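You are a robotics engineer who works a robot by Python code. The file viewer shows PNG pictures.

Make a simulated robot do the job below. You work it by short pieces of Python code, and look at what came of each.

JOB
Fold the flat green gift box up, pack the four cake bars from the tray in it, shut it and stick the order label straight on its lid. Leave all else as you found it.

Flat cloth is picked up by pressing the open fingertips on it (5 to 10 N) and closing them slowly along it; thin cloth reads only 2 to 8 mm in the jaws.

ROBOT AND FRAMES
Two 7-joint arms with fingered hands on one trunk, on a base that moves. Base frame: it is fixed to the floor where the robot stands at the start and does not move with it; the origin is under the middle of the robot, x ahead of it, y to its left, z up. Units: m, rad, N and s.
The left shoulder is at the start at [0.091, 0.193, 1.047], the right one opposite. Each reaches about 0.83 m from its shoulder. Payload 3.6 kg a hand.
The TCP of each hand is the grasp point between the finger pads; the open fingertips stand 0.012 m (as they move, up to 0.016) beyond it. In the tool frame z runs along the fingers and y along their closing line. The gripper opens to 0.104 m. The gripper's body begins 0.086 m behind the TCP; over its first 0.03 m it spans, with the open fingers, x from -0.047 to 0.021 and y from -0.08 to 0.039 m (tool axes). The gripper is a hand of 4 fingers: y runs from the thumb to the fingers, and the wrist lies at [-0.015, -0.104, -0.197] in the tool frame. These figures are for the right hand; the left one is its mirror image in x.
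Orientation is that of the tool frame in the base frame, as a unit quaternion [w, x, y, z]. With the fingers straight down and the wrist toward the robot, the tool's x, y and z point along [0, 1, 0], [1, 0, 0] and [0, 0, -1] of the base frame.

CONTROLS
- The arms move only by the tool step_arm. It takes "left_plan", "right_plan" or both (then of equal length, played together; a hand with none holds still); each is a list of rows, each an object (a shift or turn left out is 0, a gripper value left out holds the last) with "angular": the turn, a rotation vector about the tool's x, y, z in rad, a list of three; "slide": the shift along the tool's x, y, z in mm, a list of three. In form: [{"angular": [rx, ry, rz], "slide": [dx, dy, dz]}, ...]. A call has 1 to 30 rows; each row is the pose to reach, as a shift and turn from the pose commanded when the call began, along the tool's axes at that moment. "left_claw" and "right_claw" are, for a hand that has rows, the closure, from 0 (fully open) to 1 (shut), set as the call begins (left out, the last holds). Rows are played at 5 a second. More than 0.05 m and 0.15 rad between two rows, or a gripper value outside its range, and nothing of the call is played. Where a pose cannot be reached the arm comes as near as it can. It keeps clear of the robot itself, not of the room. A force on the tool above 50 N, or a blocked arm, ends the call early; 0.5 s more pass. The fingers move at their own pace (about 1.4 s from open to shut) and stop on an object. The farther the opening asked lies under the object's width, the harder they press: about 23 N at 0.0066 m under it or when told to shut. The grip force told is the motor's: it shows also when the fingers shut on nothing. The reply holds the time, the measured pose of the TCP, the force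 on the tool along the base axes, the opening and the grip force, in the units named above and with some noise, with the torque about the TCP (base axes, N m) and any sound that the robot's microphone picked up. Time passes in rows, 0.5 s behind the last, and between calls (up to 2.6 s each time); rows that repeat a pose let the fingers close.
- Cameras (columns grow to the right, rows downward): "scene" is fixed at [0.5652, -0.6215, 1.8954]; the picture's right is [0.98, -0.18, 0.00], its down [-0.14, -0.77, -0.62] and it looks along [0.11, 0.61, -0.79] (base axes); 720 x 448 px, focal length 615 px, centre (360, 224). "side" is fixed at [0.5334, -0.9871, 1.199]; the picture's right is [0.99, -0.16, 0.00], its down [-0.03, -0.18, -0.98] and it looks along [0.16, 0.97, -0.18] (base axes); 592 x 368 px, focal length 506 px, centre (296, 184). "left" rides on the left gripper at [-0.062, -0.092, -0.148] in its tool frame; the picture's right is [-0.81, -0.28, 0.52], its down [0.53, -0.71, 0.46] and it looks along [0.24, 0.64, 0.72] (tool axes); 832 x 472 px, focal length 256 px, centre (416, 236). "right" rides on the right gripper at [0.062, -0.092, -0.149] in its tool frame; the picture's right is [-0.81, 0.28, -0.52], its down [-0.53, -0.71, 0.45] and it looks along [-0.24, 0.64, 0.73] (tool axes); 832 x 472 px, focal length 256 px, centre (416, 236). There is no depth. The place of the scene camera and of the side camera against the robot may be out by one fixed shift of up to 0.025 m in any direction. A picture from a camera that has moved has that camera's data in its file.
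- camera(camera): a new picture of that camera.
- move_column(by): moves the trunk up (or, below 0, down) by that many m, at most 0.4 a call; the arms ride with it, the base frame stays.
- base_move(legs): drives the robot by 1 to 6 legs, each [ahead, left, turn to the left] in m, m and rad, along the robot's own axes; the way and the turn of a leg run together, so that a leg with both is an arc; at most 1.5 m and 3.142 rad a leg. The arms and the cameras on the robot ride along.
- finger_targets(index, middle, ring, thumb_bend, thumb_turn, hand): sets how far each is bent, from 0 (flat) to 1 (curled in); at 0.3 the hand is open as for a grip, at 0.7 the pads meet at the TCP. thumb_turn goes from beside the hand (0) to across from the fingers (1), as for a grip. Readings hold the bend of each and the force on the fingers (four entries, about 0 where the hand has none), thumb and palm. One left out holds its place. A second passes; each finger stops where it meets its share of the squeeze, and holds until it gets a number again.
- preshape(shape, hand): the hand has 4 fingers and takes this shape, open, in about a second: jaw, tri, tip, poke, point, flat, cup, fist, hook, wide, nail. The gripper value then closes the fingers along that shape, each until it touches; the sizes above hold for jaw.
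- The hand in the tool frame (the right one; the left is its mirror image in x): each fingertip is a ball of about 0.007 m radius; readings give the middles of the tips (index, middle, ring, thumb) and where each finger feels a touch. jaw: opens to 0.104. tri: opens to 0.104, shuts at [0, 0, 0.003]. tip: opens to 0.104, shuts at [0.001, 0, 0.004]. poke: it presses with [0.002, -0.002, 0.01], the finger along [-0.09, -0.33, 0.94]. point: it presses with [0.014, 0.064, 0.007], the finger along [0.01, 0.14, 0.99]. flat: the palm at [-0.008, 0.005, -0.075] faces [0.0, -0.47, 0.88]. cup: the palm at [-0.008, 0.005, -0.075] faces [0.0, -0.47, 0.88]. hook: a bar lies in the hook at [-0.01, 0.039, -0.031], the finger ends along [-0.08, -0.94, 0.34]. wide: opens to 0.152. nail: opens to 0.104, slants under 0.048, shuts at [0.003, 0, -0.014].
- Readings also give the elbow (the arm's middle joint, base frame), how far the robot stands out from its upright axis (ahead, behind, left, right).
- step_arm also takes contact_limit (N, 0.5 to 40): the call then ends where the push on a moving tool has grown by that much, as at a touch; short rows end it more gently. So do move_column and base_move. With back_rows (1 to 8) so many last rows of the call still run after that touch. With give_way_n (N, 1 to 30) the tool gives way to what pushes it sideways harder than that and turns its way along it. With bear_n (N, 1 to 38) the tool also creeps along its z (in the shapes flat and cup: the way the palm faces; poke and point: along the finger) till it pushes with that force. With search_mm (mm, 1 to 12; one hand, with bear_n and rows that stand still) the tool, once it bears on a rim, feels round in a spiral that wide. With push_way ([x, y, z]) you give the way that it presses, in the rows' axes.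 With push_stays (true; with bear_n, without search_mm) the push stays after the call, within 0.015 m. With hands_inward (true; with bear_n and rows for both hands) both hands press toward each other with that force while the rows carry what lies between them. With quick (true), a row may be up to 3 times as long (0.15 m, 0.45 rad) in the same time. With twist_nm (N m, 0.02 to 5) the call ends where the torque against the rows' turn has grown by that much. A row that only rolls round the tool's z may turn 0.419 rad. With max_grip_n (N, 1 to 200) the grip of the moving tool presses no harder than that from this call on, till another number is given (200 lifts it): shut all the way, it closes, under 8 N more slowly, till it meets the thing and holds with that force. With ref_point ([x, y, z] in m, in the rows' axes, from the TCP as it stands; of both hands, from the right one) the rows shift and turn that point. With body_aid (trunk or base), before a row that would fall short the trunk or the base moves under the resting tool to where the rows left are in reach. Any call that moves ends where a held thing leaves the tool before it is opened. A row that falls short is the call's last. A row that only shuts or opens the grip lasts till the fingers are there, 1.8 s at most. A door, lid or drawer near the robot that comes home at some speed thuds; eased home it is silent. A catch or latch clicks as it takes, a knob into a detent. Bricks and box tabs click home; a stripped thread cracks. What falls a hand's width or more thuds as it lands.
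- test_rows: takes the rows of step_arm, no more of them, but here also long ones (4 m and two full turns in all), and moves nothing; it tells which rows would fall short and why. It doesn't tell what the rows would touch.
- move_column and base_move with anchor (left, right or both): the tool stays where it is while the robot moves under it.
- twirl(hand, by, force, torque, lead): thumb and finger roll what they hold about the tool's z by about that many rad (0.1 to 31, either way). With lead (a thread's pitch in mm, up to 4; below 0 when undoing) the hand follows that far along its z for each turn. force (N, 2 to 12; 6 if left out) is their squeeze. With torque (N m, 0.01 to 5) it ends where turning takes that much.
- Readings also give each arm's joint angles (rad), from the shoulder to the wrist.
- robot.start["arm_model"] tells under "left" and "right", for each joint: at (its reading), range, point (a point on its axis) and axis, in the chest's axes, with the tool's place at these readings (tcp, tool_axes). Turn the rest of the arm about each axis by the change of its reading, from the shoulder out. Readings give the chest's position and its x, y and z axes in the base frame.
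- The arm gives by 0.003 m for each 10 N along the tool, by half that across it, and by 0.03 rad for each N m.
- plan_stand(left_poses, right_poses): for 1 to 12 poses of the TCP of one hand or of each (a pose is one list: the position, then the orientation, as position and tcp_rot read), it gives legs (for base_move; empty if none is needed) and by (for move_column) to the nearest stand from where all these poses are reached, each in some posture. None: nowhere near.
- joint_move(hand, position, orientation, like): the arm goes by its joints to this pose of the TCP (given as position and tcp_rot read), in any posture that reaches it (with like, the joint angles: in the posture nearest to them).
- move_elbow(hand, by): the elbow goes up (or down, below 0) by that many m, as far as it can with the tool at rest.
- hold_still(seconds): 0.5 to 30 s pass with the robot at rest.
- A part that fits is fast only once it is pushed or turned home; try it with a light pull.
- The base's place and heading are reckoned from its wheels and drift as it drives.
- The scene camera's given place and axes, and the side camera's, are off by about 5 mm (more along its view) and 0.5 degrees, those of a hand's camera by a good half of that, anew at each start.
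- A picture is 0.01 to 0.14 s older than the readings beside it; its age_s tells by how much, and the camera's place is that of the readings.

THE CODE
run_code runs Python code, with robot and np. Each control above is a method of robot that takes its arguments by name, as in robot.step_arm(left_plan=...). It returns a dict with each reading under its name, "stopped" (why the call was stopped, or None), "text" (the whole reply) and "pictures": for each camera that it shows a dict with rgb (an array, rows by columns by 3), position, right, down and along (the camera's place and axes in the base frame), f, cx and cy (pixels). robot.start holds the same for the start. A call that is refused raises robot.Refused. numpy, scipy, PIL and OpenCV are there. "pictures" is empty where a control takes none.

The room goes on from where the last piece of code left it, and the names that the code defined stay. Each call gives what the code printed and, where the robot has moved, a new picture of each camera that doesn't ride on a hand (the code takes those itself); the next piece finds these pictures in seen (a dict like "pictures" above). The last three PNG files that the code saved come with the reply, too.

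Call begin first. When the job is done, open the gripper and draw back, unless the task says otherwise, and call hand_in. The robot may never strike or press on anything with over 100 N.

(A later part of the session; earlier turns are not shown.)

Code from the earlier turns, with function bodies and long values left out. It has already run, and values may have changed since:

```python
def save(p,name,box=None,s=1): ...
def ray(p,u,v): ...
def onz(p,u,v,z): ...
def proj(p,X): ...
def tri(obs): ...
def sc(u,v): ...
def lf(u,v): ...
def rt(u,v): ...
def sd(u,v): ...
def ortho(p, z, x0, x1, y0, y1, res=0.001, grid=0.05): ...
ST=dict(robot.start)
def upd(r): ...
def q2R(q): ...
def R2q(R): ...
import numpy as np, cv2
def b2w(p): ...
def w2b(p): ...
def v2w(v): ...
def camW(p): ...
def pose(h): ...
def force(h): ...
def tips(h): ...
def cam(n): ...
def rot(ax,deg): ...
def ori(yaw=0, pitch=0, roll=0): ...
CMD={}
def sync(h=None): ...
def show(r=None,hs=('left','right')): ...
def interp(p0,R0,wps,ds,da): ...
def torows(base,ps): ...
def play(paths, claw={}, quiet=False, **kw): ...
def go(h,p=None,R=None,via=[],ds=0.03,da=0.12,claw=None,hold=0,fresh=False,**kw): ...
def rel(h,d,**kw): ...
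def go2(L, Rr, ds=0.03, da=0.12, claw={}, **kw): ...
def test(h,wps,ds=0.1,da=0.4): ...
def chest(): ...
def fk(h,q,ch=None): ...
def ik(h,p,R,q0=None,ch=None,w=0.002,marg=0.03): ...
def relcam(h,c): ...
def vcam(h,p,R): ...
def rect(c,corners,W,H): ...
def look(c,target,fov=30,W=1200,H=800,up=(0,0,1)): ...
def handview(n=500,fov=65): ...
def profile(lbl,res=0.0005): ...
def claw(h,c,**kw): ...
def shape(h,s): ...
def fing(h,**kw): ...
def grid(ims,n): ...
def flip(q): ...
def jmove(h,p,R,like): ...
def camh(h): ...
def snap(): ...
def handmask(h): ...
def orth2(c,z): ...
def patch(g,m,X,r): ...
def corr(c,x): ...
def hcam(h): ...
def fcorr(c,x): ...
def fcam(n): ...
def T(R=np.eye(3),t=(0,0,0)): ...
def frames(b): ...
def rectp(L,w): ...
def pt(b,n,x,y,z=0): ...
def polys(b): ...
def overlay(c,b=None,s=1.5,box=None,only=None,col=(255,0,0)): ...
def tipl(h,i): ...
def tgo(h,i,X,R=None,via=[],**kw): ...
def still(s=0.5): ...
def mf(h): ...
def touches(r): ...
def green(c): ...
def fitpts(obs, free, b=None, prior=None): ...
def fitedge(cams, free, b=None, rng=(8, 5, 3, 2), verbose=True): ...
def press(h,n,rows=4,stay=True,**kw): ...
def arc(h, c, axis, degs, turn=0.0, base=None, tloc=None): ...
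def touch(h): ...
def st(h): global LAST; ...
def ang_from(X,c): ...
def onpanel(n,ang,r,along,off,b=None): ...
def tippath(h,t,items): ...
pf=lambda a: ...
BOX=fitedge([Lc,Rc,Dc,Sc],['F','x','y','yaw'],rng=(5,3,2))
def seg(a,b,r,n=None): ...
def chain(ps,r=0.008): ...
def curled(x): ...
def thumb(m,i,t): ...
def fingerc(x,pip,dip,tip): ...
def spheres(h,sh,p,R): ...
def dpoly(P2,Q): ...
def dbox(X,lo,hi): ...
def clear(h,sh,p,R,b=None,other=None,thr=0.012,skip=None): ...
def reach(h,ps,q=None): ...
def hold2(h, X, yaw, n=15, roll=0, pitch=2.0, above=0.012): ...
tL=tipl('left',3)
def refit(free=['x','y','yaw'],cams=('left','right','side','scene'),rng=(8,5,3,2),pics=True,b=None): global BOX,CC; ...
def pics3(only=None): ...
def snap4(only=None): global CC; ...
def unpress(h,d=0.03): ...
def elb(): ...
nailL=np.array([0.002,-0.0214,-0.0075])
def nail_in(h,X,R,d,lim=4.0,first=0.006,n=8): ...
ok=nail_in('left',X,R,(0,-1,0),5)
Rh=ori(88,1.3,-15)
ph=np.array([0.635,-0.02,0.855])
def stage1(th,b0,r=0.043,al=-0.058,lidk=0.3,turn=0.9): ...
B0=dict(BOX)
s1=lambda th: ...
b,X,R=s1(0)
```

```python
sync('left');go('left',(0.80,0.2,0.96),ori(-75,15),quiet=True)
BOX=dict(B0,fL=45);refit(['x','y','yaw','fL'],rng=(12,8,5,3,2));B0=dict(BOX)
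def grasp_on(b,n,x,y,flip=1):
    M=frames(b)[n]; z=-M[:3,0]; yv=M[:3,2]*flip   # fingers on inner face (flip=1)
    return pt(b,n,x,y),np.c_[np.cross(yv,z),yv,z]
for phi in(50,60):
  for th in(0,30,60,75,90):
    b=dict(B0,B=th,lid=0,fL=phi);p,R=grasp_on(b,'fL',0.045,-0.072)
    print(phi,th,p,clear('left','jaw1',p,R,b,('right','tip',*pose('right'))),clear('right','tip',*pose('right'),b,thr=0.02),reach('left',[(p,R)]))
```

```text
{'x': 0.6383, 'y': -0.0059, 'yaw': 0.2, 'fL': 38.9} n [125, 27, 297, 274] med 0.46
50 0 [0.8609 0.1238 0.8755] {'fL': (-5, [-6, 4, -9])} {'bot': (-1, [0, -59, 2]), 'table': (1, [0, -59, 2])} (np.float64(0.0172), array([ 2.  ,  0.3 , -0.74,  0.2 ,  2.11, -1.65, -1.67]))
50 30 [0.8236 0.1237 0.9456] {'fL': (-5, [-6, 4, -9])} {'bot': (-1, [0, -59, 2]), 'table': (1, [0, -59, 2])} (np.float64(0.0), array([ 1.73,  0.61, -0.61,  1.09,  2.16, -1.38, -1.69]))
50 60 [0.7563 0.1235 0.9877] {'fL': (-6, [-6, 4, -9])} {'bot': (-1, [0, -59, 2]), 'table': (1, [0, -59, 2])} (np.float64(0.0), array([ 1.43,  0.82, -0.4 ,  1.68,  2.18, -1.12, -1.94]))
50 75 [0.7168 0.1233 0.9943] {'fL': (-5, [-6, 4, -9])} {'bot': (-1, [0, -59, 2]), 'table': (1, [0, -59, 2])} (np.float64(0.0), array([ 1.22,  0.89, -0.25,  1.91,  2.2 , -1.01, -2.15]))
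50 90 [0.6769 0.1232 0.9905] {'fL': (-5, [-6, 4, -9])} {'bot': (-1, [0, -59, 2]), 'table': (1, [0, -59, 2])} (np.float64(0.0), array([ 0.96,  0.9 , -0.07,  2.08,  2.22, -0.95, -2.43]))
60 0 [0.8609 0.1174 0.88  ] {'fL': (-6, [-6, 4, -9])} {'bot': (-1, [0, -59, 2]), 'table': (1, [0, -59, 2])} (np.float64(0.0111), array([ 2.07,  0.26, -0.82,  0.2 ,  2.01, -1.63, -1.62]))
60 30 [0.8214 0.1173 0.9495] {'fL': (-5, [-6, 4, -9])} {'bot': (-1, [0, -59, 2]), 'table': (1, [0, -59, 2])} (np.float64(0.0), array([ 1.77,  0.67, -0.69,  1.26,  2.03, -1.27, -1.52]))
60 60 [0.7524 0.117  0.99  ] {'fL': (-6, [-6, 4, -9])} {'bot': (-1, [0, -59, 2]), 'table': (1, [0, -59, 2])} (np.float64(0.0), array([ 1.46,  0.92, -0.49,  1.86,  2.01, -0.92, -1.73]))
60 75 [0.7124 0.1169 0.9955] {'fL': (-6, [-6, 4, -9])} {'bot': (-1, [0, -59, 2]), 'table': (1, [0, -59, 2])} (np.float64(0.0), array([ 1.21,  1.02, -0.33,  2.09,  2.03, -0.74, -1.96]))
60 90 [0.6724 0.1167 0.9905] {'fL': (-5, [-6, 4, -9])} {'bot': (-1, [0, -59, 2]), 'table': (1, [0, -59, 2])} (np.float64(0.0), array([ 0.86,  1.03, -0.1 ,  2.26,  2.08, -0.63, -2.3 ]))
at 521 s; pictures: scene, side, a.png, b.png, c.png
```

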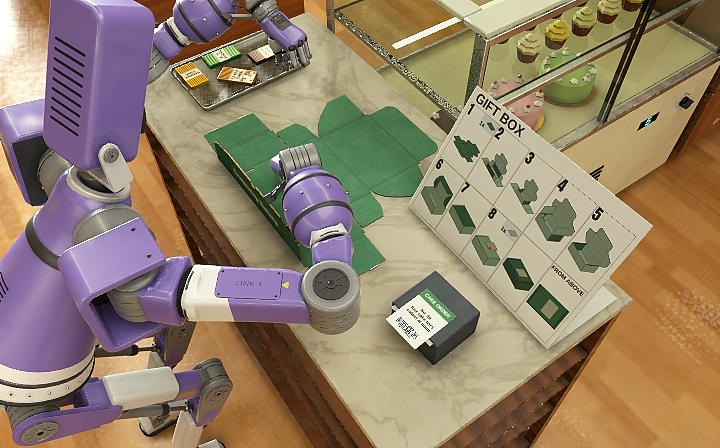

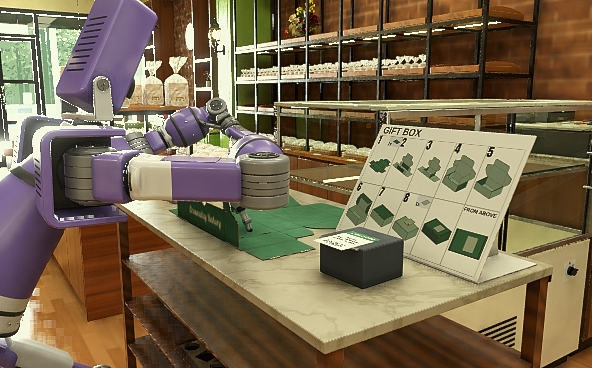

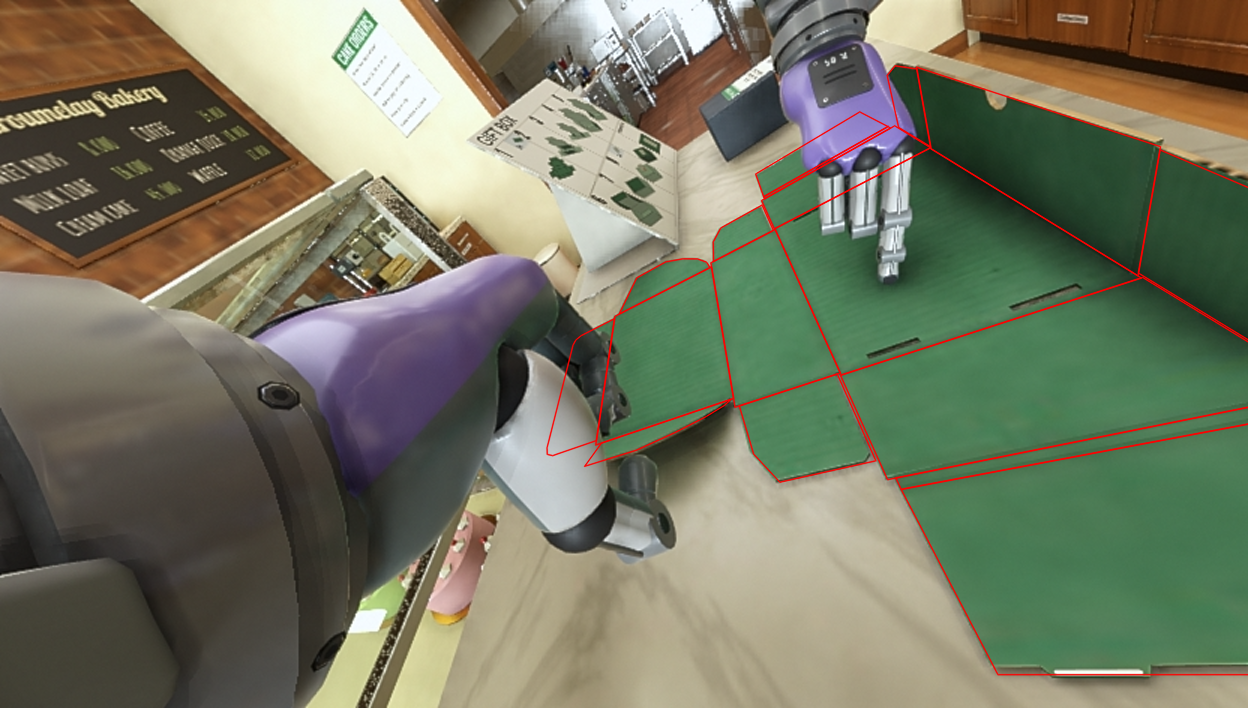

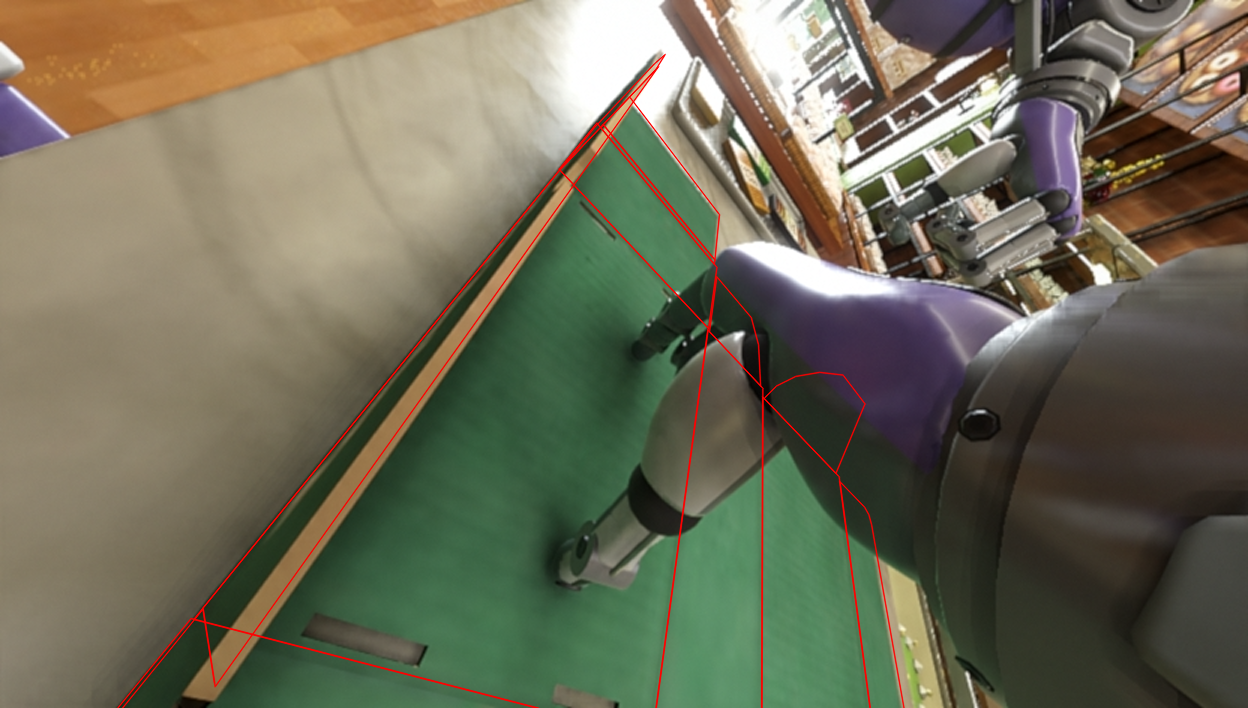

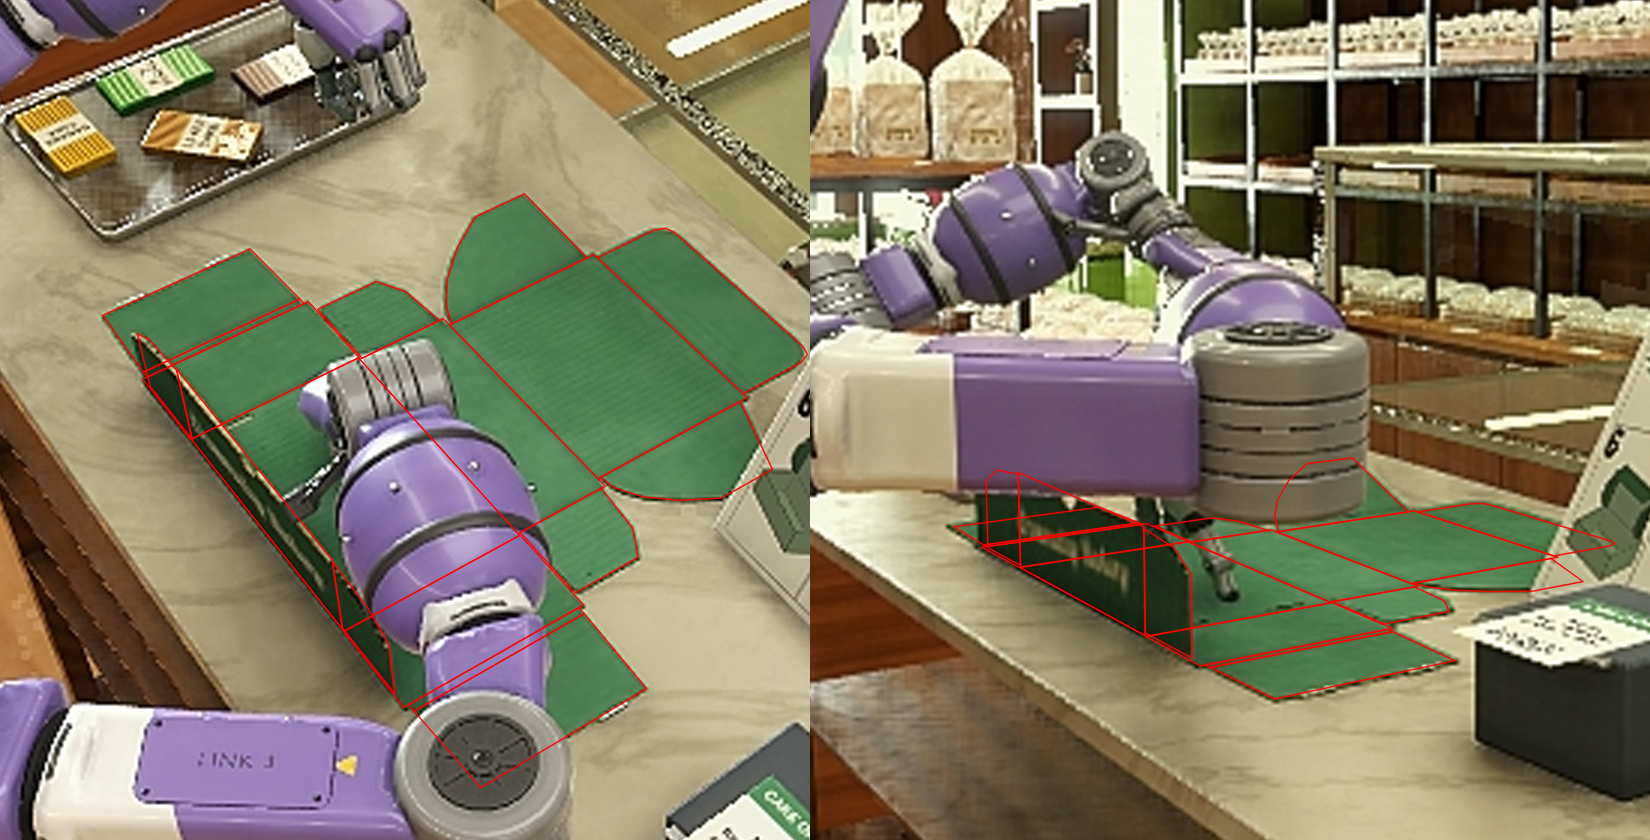

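```python
def s2(th,lid=0,b0=None):
    b=dict(b0 or B0,B=th,lid=lid,fL=np.interp(th,[0,40],[43,52]))
    p,R=grasp_on(b,'fL',0.053,-0.073); tilt=np.interp(th,[0,45],[24,0])
    return b,p,R@rot('y',tilt)
for th in(0,15,30,60,75,88):
    b,p,R=s2(th)
    print(th,p,R[:,2].round(2),clear('left','tip1',p,R,b,('right','tip',*pose('right'))),reach('left',[(p,R)]))
```

```text
0 [0.8618 0.1337 0.8771] [ 0.41 -0.67 -0.62] {'fL': (-4, [-2, 6, -9]), 'tray': (5, [15, -105, -198])} (np.float64(0.0), array([ 1.58,  0.55, -0.54,  0.97,  2.2 , -1.18, -1.65]))
15 [0.8468 0.1314 0.917 ] [ 0.45 -0.66 -0.6 ] {'fL': (-4, [-2, 5, 4])} (np.float64(0.0), array([ 1.62,  0.59, -0.54,  1.07,  2.19, -1.24, -1.71]))
30 [0.8215 0.129  0.9513] [ 0.5  -0.64 -0.58] {'fL': (-4, [-2, 5, 4])} (np.float64(0.0), array([ 1.62,  0.66, -0.54,  1.25,  2.17, -1.24, -1.73]))
60 [0.7504 0.1271 0.9922] [ 0.68 -0.61 -0.39] {'fL': (-3, [-2, 5, 4])} (np.float64(0.0), array([ 1.43,  0.86, -0.4 ,  1.73,  2.16, -1.08, -1.9 ]))
75 [0.71   0.127  0.9972] [ 0.76 -0.61 -0.2 ] {'fL': (-3, [-2, 5, 4])} (np.float64(0.0), array([ 1.19,  0.93, -0.24,  1.96,  2.19, -0.96, -2.12]))
88 [0.6749 0.1269 0.9929] [ 0.79 -0.61 -0.03] {'fL': (-3, [-2, 5, 4])} (np.float64(0.0), array([ 0.94,  0.93, -0.06,  2.12,  2.21, -0.9 , -2.37]))
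at 521 s; pictures: none, as the robot has not moved
```

```python
def s2(th,lid=0,b0=None,phi=None):
    b=dict(b0 or B0,B=th,lid=lid,fL=np.interp(th,[0,20],[48,55]) if phi is None else phi)
    p,_=grasp_on(b,'fL',0.052,-0.073); _,R=grasp_on(dict(b,fL=60),'fL',0.053,-0.073); tilt=np.interp(th,[0,45],[24,0])
    return b,p,R@rot('y',tilt)
for th in(0,15,45,75,88):
    b,p,R=s2(th)
    print(th,p,clear('left','tip1',p,R,b,('right','tip',*pose('right')),thr=0.04),reach('left',[(p,R)]))
shape('left','tip');claw('left',0.62);print(ST['left_opening'])
b,p,R=s2(0,phi=41)
go('left',p-0.04*R[:,2],R,quiet=True);sync('left');elb()
go('left',p,R,ds=0.008,quiet=True);st('left')
Lc=hcam('left');save(overlay(Lc),'a.png')
```

```text
0 [0.8618 0.1297 0.8796] {'lid': (38, [-2, 5, 4]), 'fL': (-5, [-2, 5, 4]), 'table': (28, [0, -6, 2])} (np.float64(0.0), array([ 1.7 ,  0.61, -0.71,  1.1 ,  1.99, -1.14, -1.48]))
15 [0.8459 0.126  0.9202] {'lid': (39, [-2, 5, 4]), 'fL': (-4, [-2, 5, 4])} (np.float64(0.0), array([ 1.7 ,  0.66, -0.67,  1.24,  2.01, -1.14, -1.52]))
45 [0.7877 0.1245 0.9775] {'lid': (39, [-2, 5, 4]), 'fL': (-4, [-2, 5, 4])} (np.float64(0.0), array([ 1.64,  0.81, -0.59,  1.59,  2.03, -1.11, -1.6 ]))
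75 [0.7092 0.1242 0.9974] {'lid': (39, [-2, 5, 4]), 'fL': (-4, [-2, 5, 4])} (np.float64(0.0), array([ 1.19,  1.04, -0.3 ,  2.09,  2.06, -0.75, -1.98]))
88 [0.674  0.124  0.9929] {'lid': (39, [-2, 5, 4]), 'fL': (-4, [-2, 5, 4])} (np.float64(0.0), array([ 0.87,  1.04, -0.08,  2.25,  2.1 , -0.66, -2.26]))
0.0402
elbows [0.505 0.378 0.941] [ 0.509 -0.395  1.031]
left F [0.65 0.24 0.17] idx [0.8627 0.1089 0.8854] thb [0.8622 0.1579 0.8581] ff [0.0, 0.1, 0.0, 0.1, 0.1, 0.1] None []
at 531 s; pictures: scene, side, a.png
```

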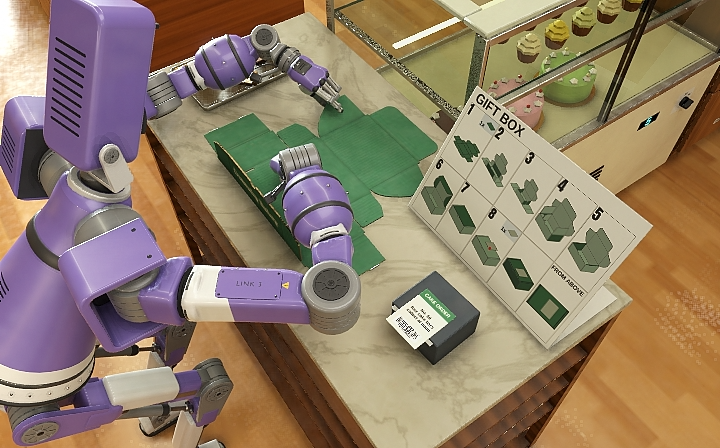

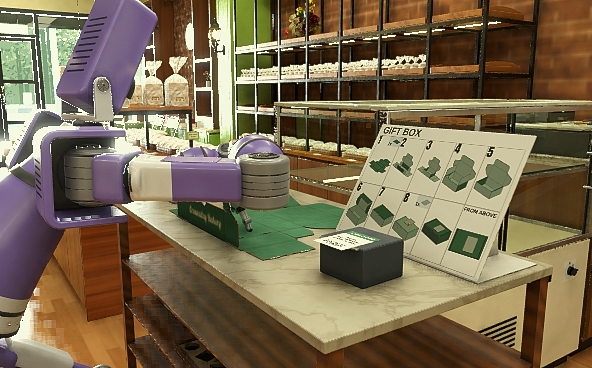

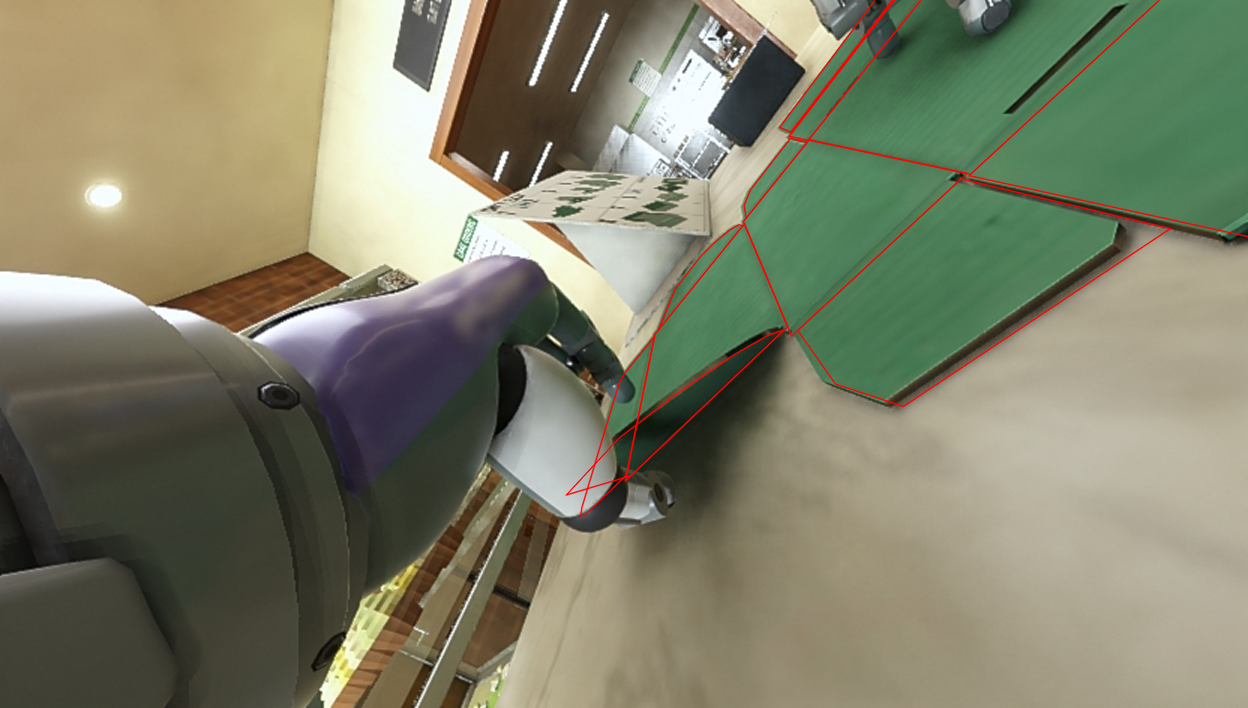

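```python
elb();r=upd(robot.move_elbow(hand='left',by=0.09));elb();sync('left')
b,p,R=s2(0,phi=48);go('left',p,R,quiet=True,ds=0.005)
claw('left',1,max_grip_n=14);st('left');print(ST['left_opening'],ST['left_gripper_force'],ST['left_fingertips'])
for ths in(range(2,11,2),range(13,32,3)):
    play({'left':[s2(t)[1:] for t in ths]},quiet=True);st('left');elb()
BOX=dict(B0,B=30,lid=0,fL=55);snap4()
```

```text
elbows [0.511 0.355 0.926] [ 0.509 -0.395  1.031]
elbows [0.517 0.384 1.017] [ 0.511 -0.393  1.034]
left F [ 1.38 -1.48  1.02] idx [0.86   0.1272 0.8764] thb [0.8617 0.1386 0.8703] ff [13.4, 0.0, 0.0, 0.0, 12.1, 0.0] left_touch: [[-0.0034, -0.0028, 0.0043], -, -, [0.0016, -0.008, 0.0007]] []
0.0002 13.6 [[-0.0019, 0.0001, 0.0022], [0.009, -0.0027, -0.0579], [0.0252, -0.0047, -0.065], [-0.0002, -0.0129, 0.0025]]
left F [-1.63 -1.44 -2.49] idx [0.852  0.1248 0.9031] thb [0.8531 0.1366 0.8978] ff [11.8, 0.0, 0.0, 0.1, 11.9, 0.1] left_touch: [[-0.0036, -0.0039, 0.0043], -, -, [0.0001, -0.0071, 0.0008]] []
elbows [0.507 0.391 1.012] [ 0.512 -0.391  1.033]
left F [-0.16 -2.31 -2.62] idx [0.8189 0.1227 0.9515] thb [0.8222 0.1339 0.9469] ff [11.7, 0.1, 0.1, 0.0, 11.7, 0.0] left_touch: [[-0.0018, -0.0036, 0.0038], -, -, [-0.001, -0.0069, 0.001]] []
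elbows [0.485 0.416 1.002] [ 0.51  -0.393  1.032]
at 548 s; pictures: scene, side, a.png, b.png, c.png
```

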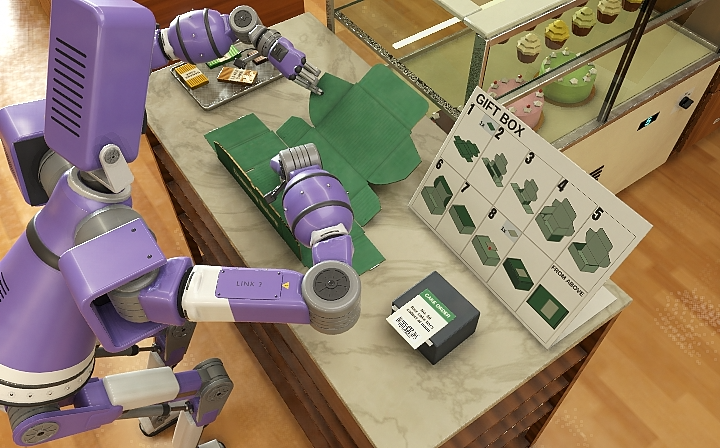

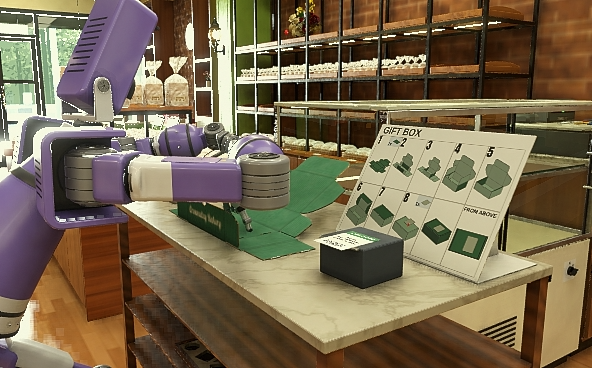

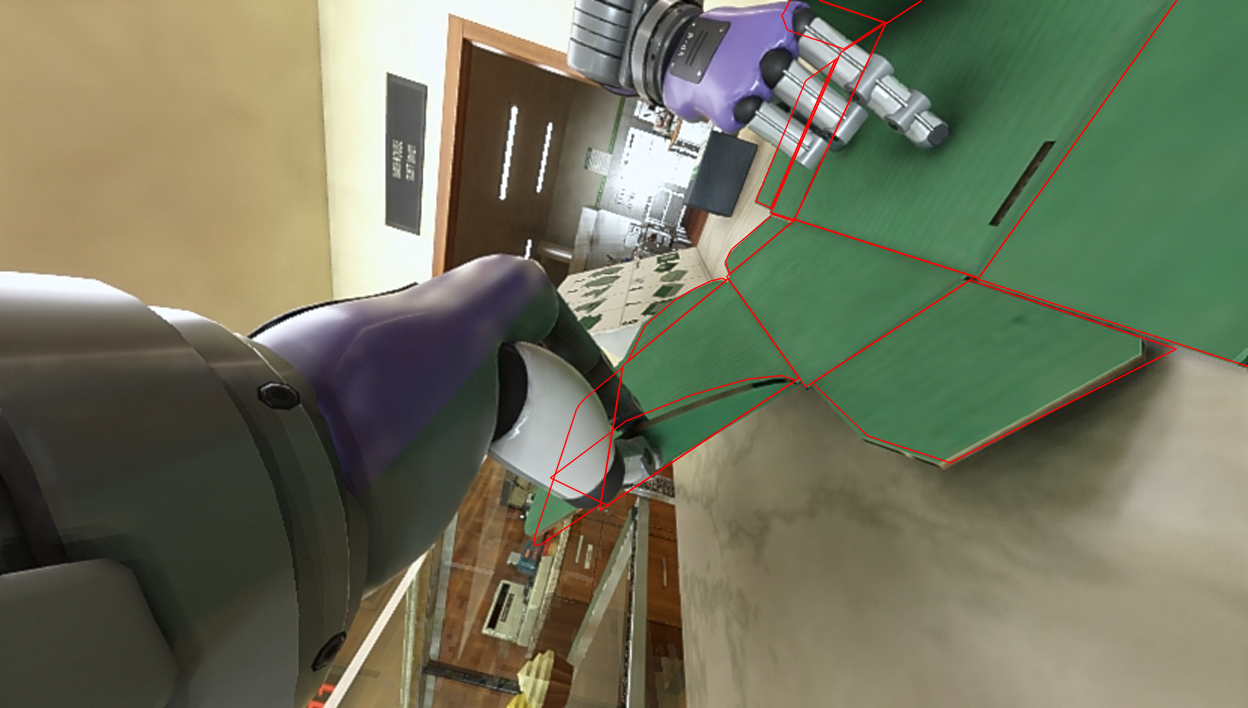

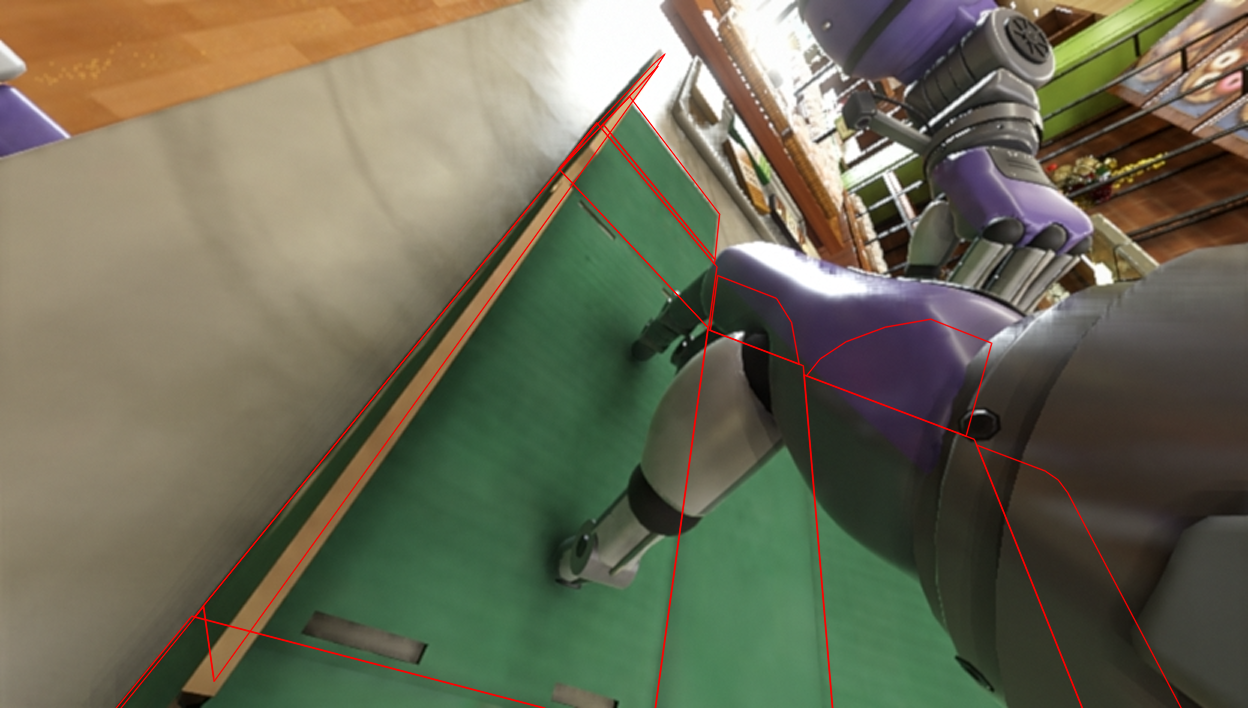

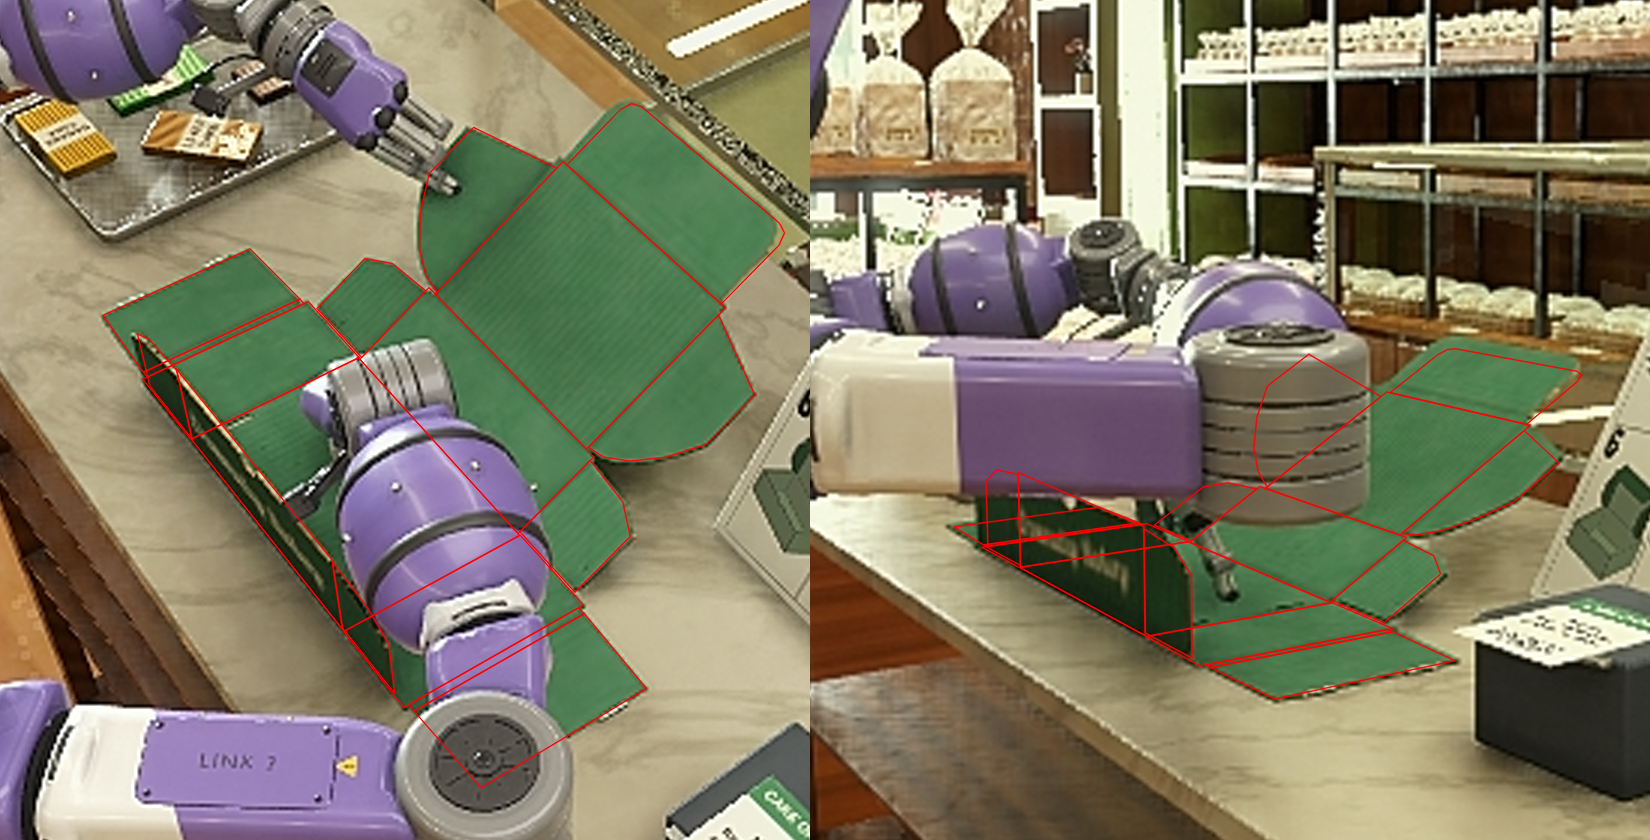

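```python
for ths in(range(34,56,3),range(58,74,3),range(76,92,3)):
    play({'left':[s2(t)[1:] for t in ths]},quiet=True);st('left');elb()
    if np.linalg.norm(mf('left'))>10 or ST['left_finger forces'][0]<3: break
BOX=dict(B0,B=ths[-1],lid=0,fL=55);refit(['B','lid','tuck'],cams=('left','side','scene'),rng=(8,5,3,2))
```

```text
left F [ 0.55 -1.36 -2.74] idx [0.7624 0.1213 0.986 ] thb [0.7671 0.1318 0.9843] ff [11.8, 0.0, 0.1, 0.0, 12.3, 0.1] left_touch: [[-0.0025, -0.004, 0.0035], -, -, [0.0002, -0.0074, 0.0014]] []
elbows [0.431 0.455 1.006] [ 0.514 -0.396  1.033]
left F [ 1.59 -1.38 -1.65] idx [0.7164 0.1234 0.9936] thb [0.7214 0.1342 0.9947] ff [11.8, 0.0, 0.0, 0.0, 12.1, 0.1] left_touch: [[-0.0021, -0.0026, 0.0044], -, -, [0.0002, -0.0074, 0.001]] []
elbows [0.375 0.483 0.997] [ 0.509 -0.394  1.034]
left F [ 1.26 -0.83 -0.2 ] idx [0.669  0.1212 0.9866] thb [0.6735 0.1321 0.9893] ff [12.2, 0.0, 0.0, 0.1, 12.0, 0.1] left_touch: [[-0.0018, -0.0025, 0.0039], -, -, [0.0004, -0.0068, 0.002]] []
elbows [0.324 0.495 0.984] [ 0.509 -0.392  1.033]
{'B': 87.4, 'lid': 6.4, 'tuck': 2.2} n [111, 251, 270] med 0.54
at 560 s; pictures: scene, side, a.png, b.png, c.png
```

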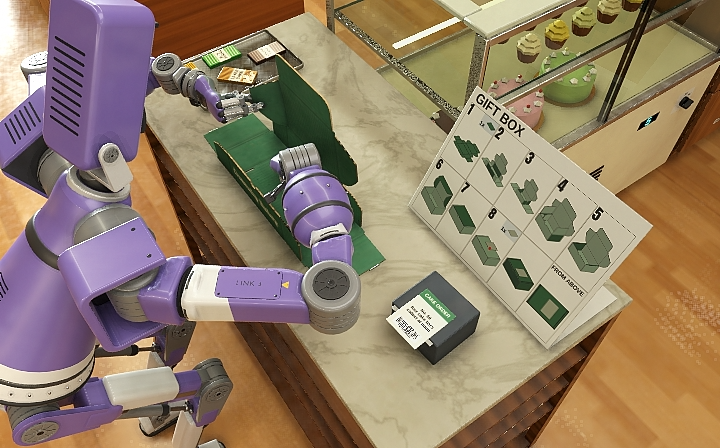

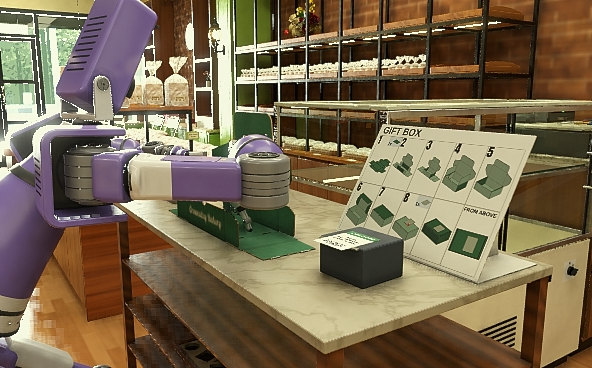

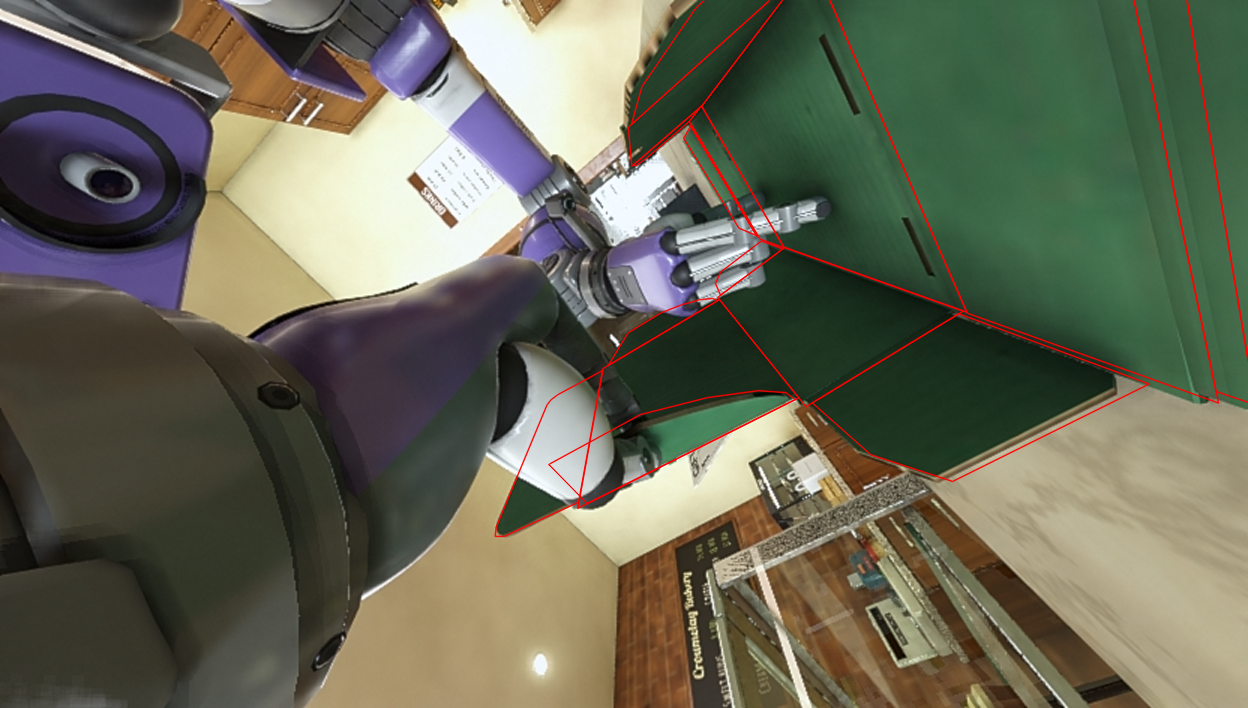

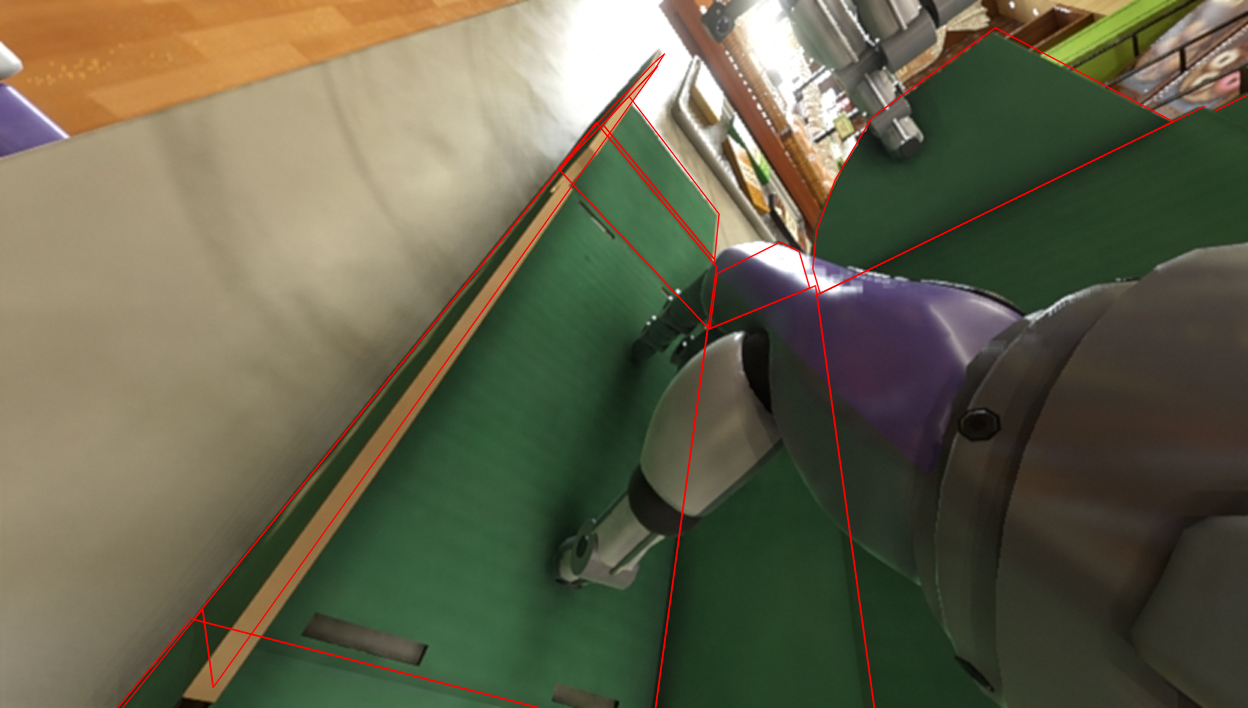

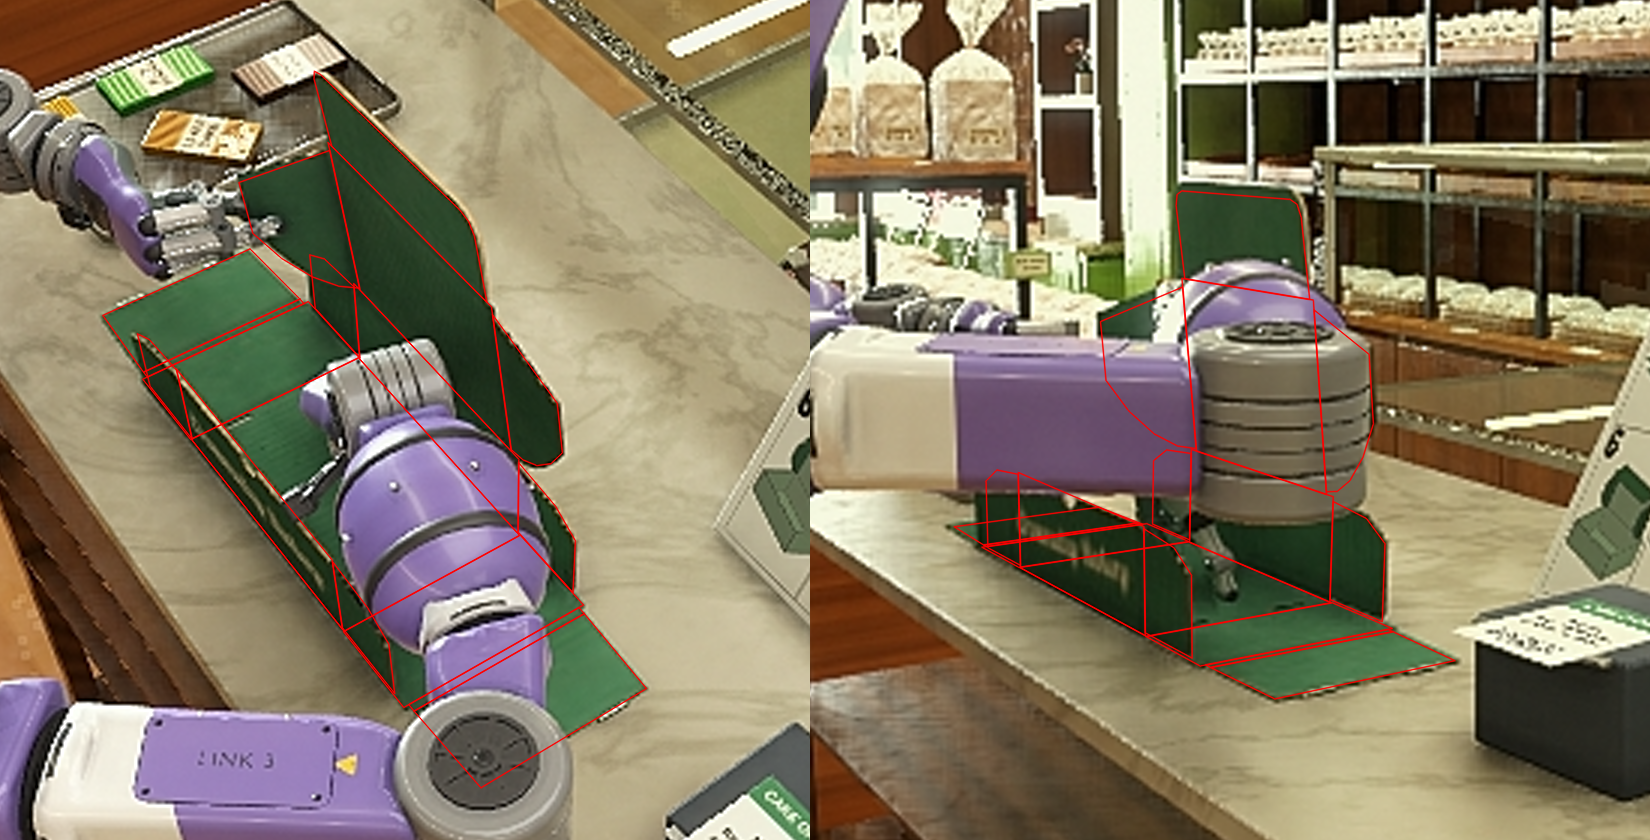

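```python
play({'left':[s2(t)[1:] for t in range(87,52,-4)]},quiet=True);st('left')
claw('left',0.6);sync('left');p,R=CMD['left'];go('left',p-0.06*R[:,2],ds=0.015,quiet=True)
go('left',(0.72,0.22,1.0),ori(-70,20),quiet=True);still(1);elb()
BOX.update(B=52,lid=0,fL=40);refit(['B','lid','tuck','fL'],rng=(12,8,5,3,2))
```

```text
left F [1.31 0.82 2.94] idx [0.7632 0.1234 0.9858] thb [0.7668 0.1339 0.9839] ff [12.2, 0.0, 0.0, 0.0, 12.4, 0.0] left_touch: [[-0.0018, -0.0036, 0.0041], -, -, [0.0003, -0.0073, 0.0011]] []
elbows [0.422 0.463 1.04 ] [ 0.51  -0.393  1.032]
{'B': 55.0, 'lid': 0.2, 'tuck': 2.9, 'fL': 39.5} n [146, 36, 282, 278] med 0.53
at 576 s; pictures: scene, side, a.png, b.png, c.png
```

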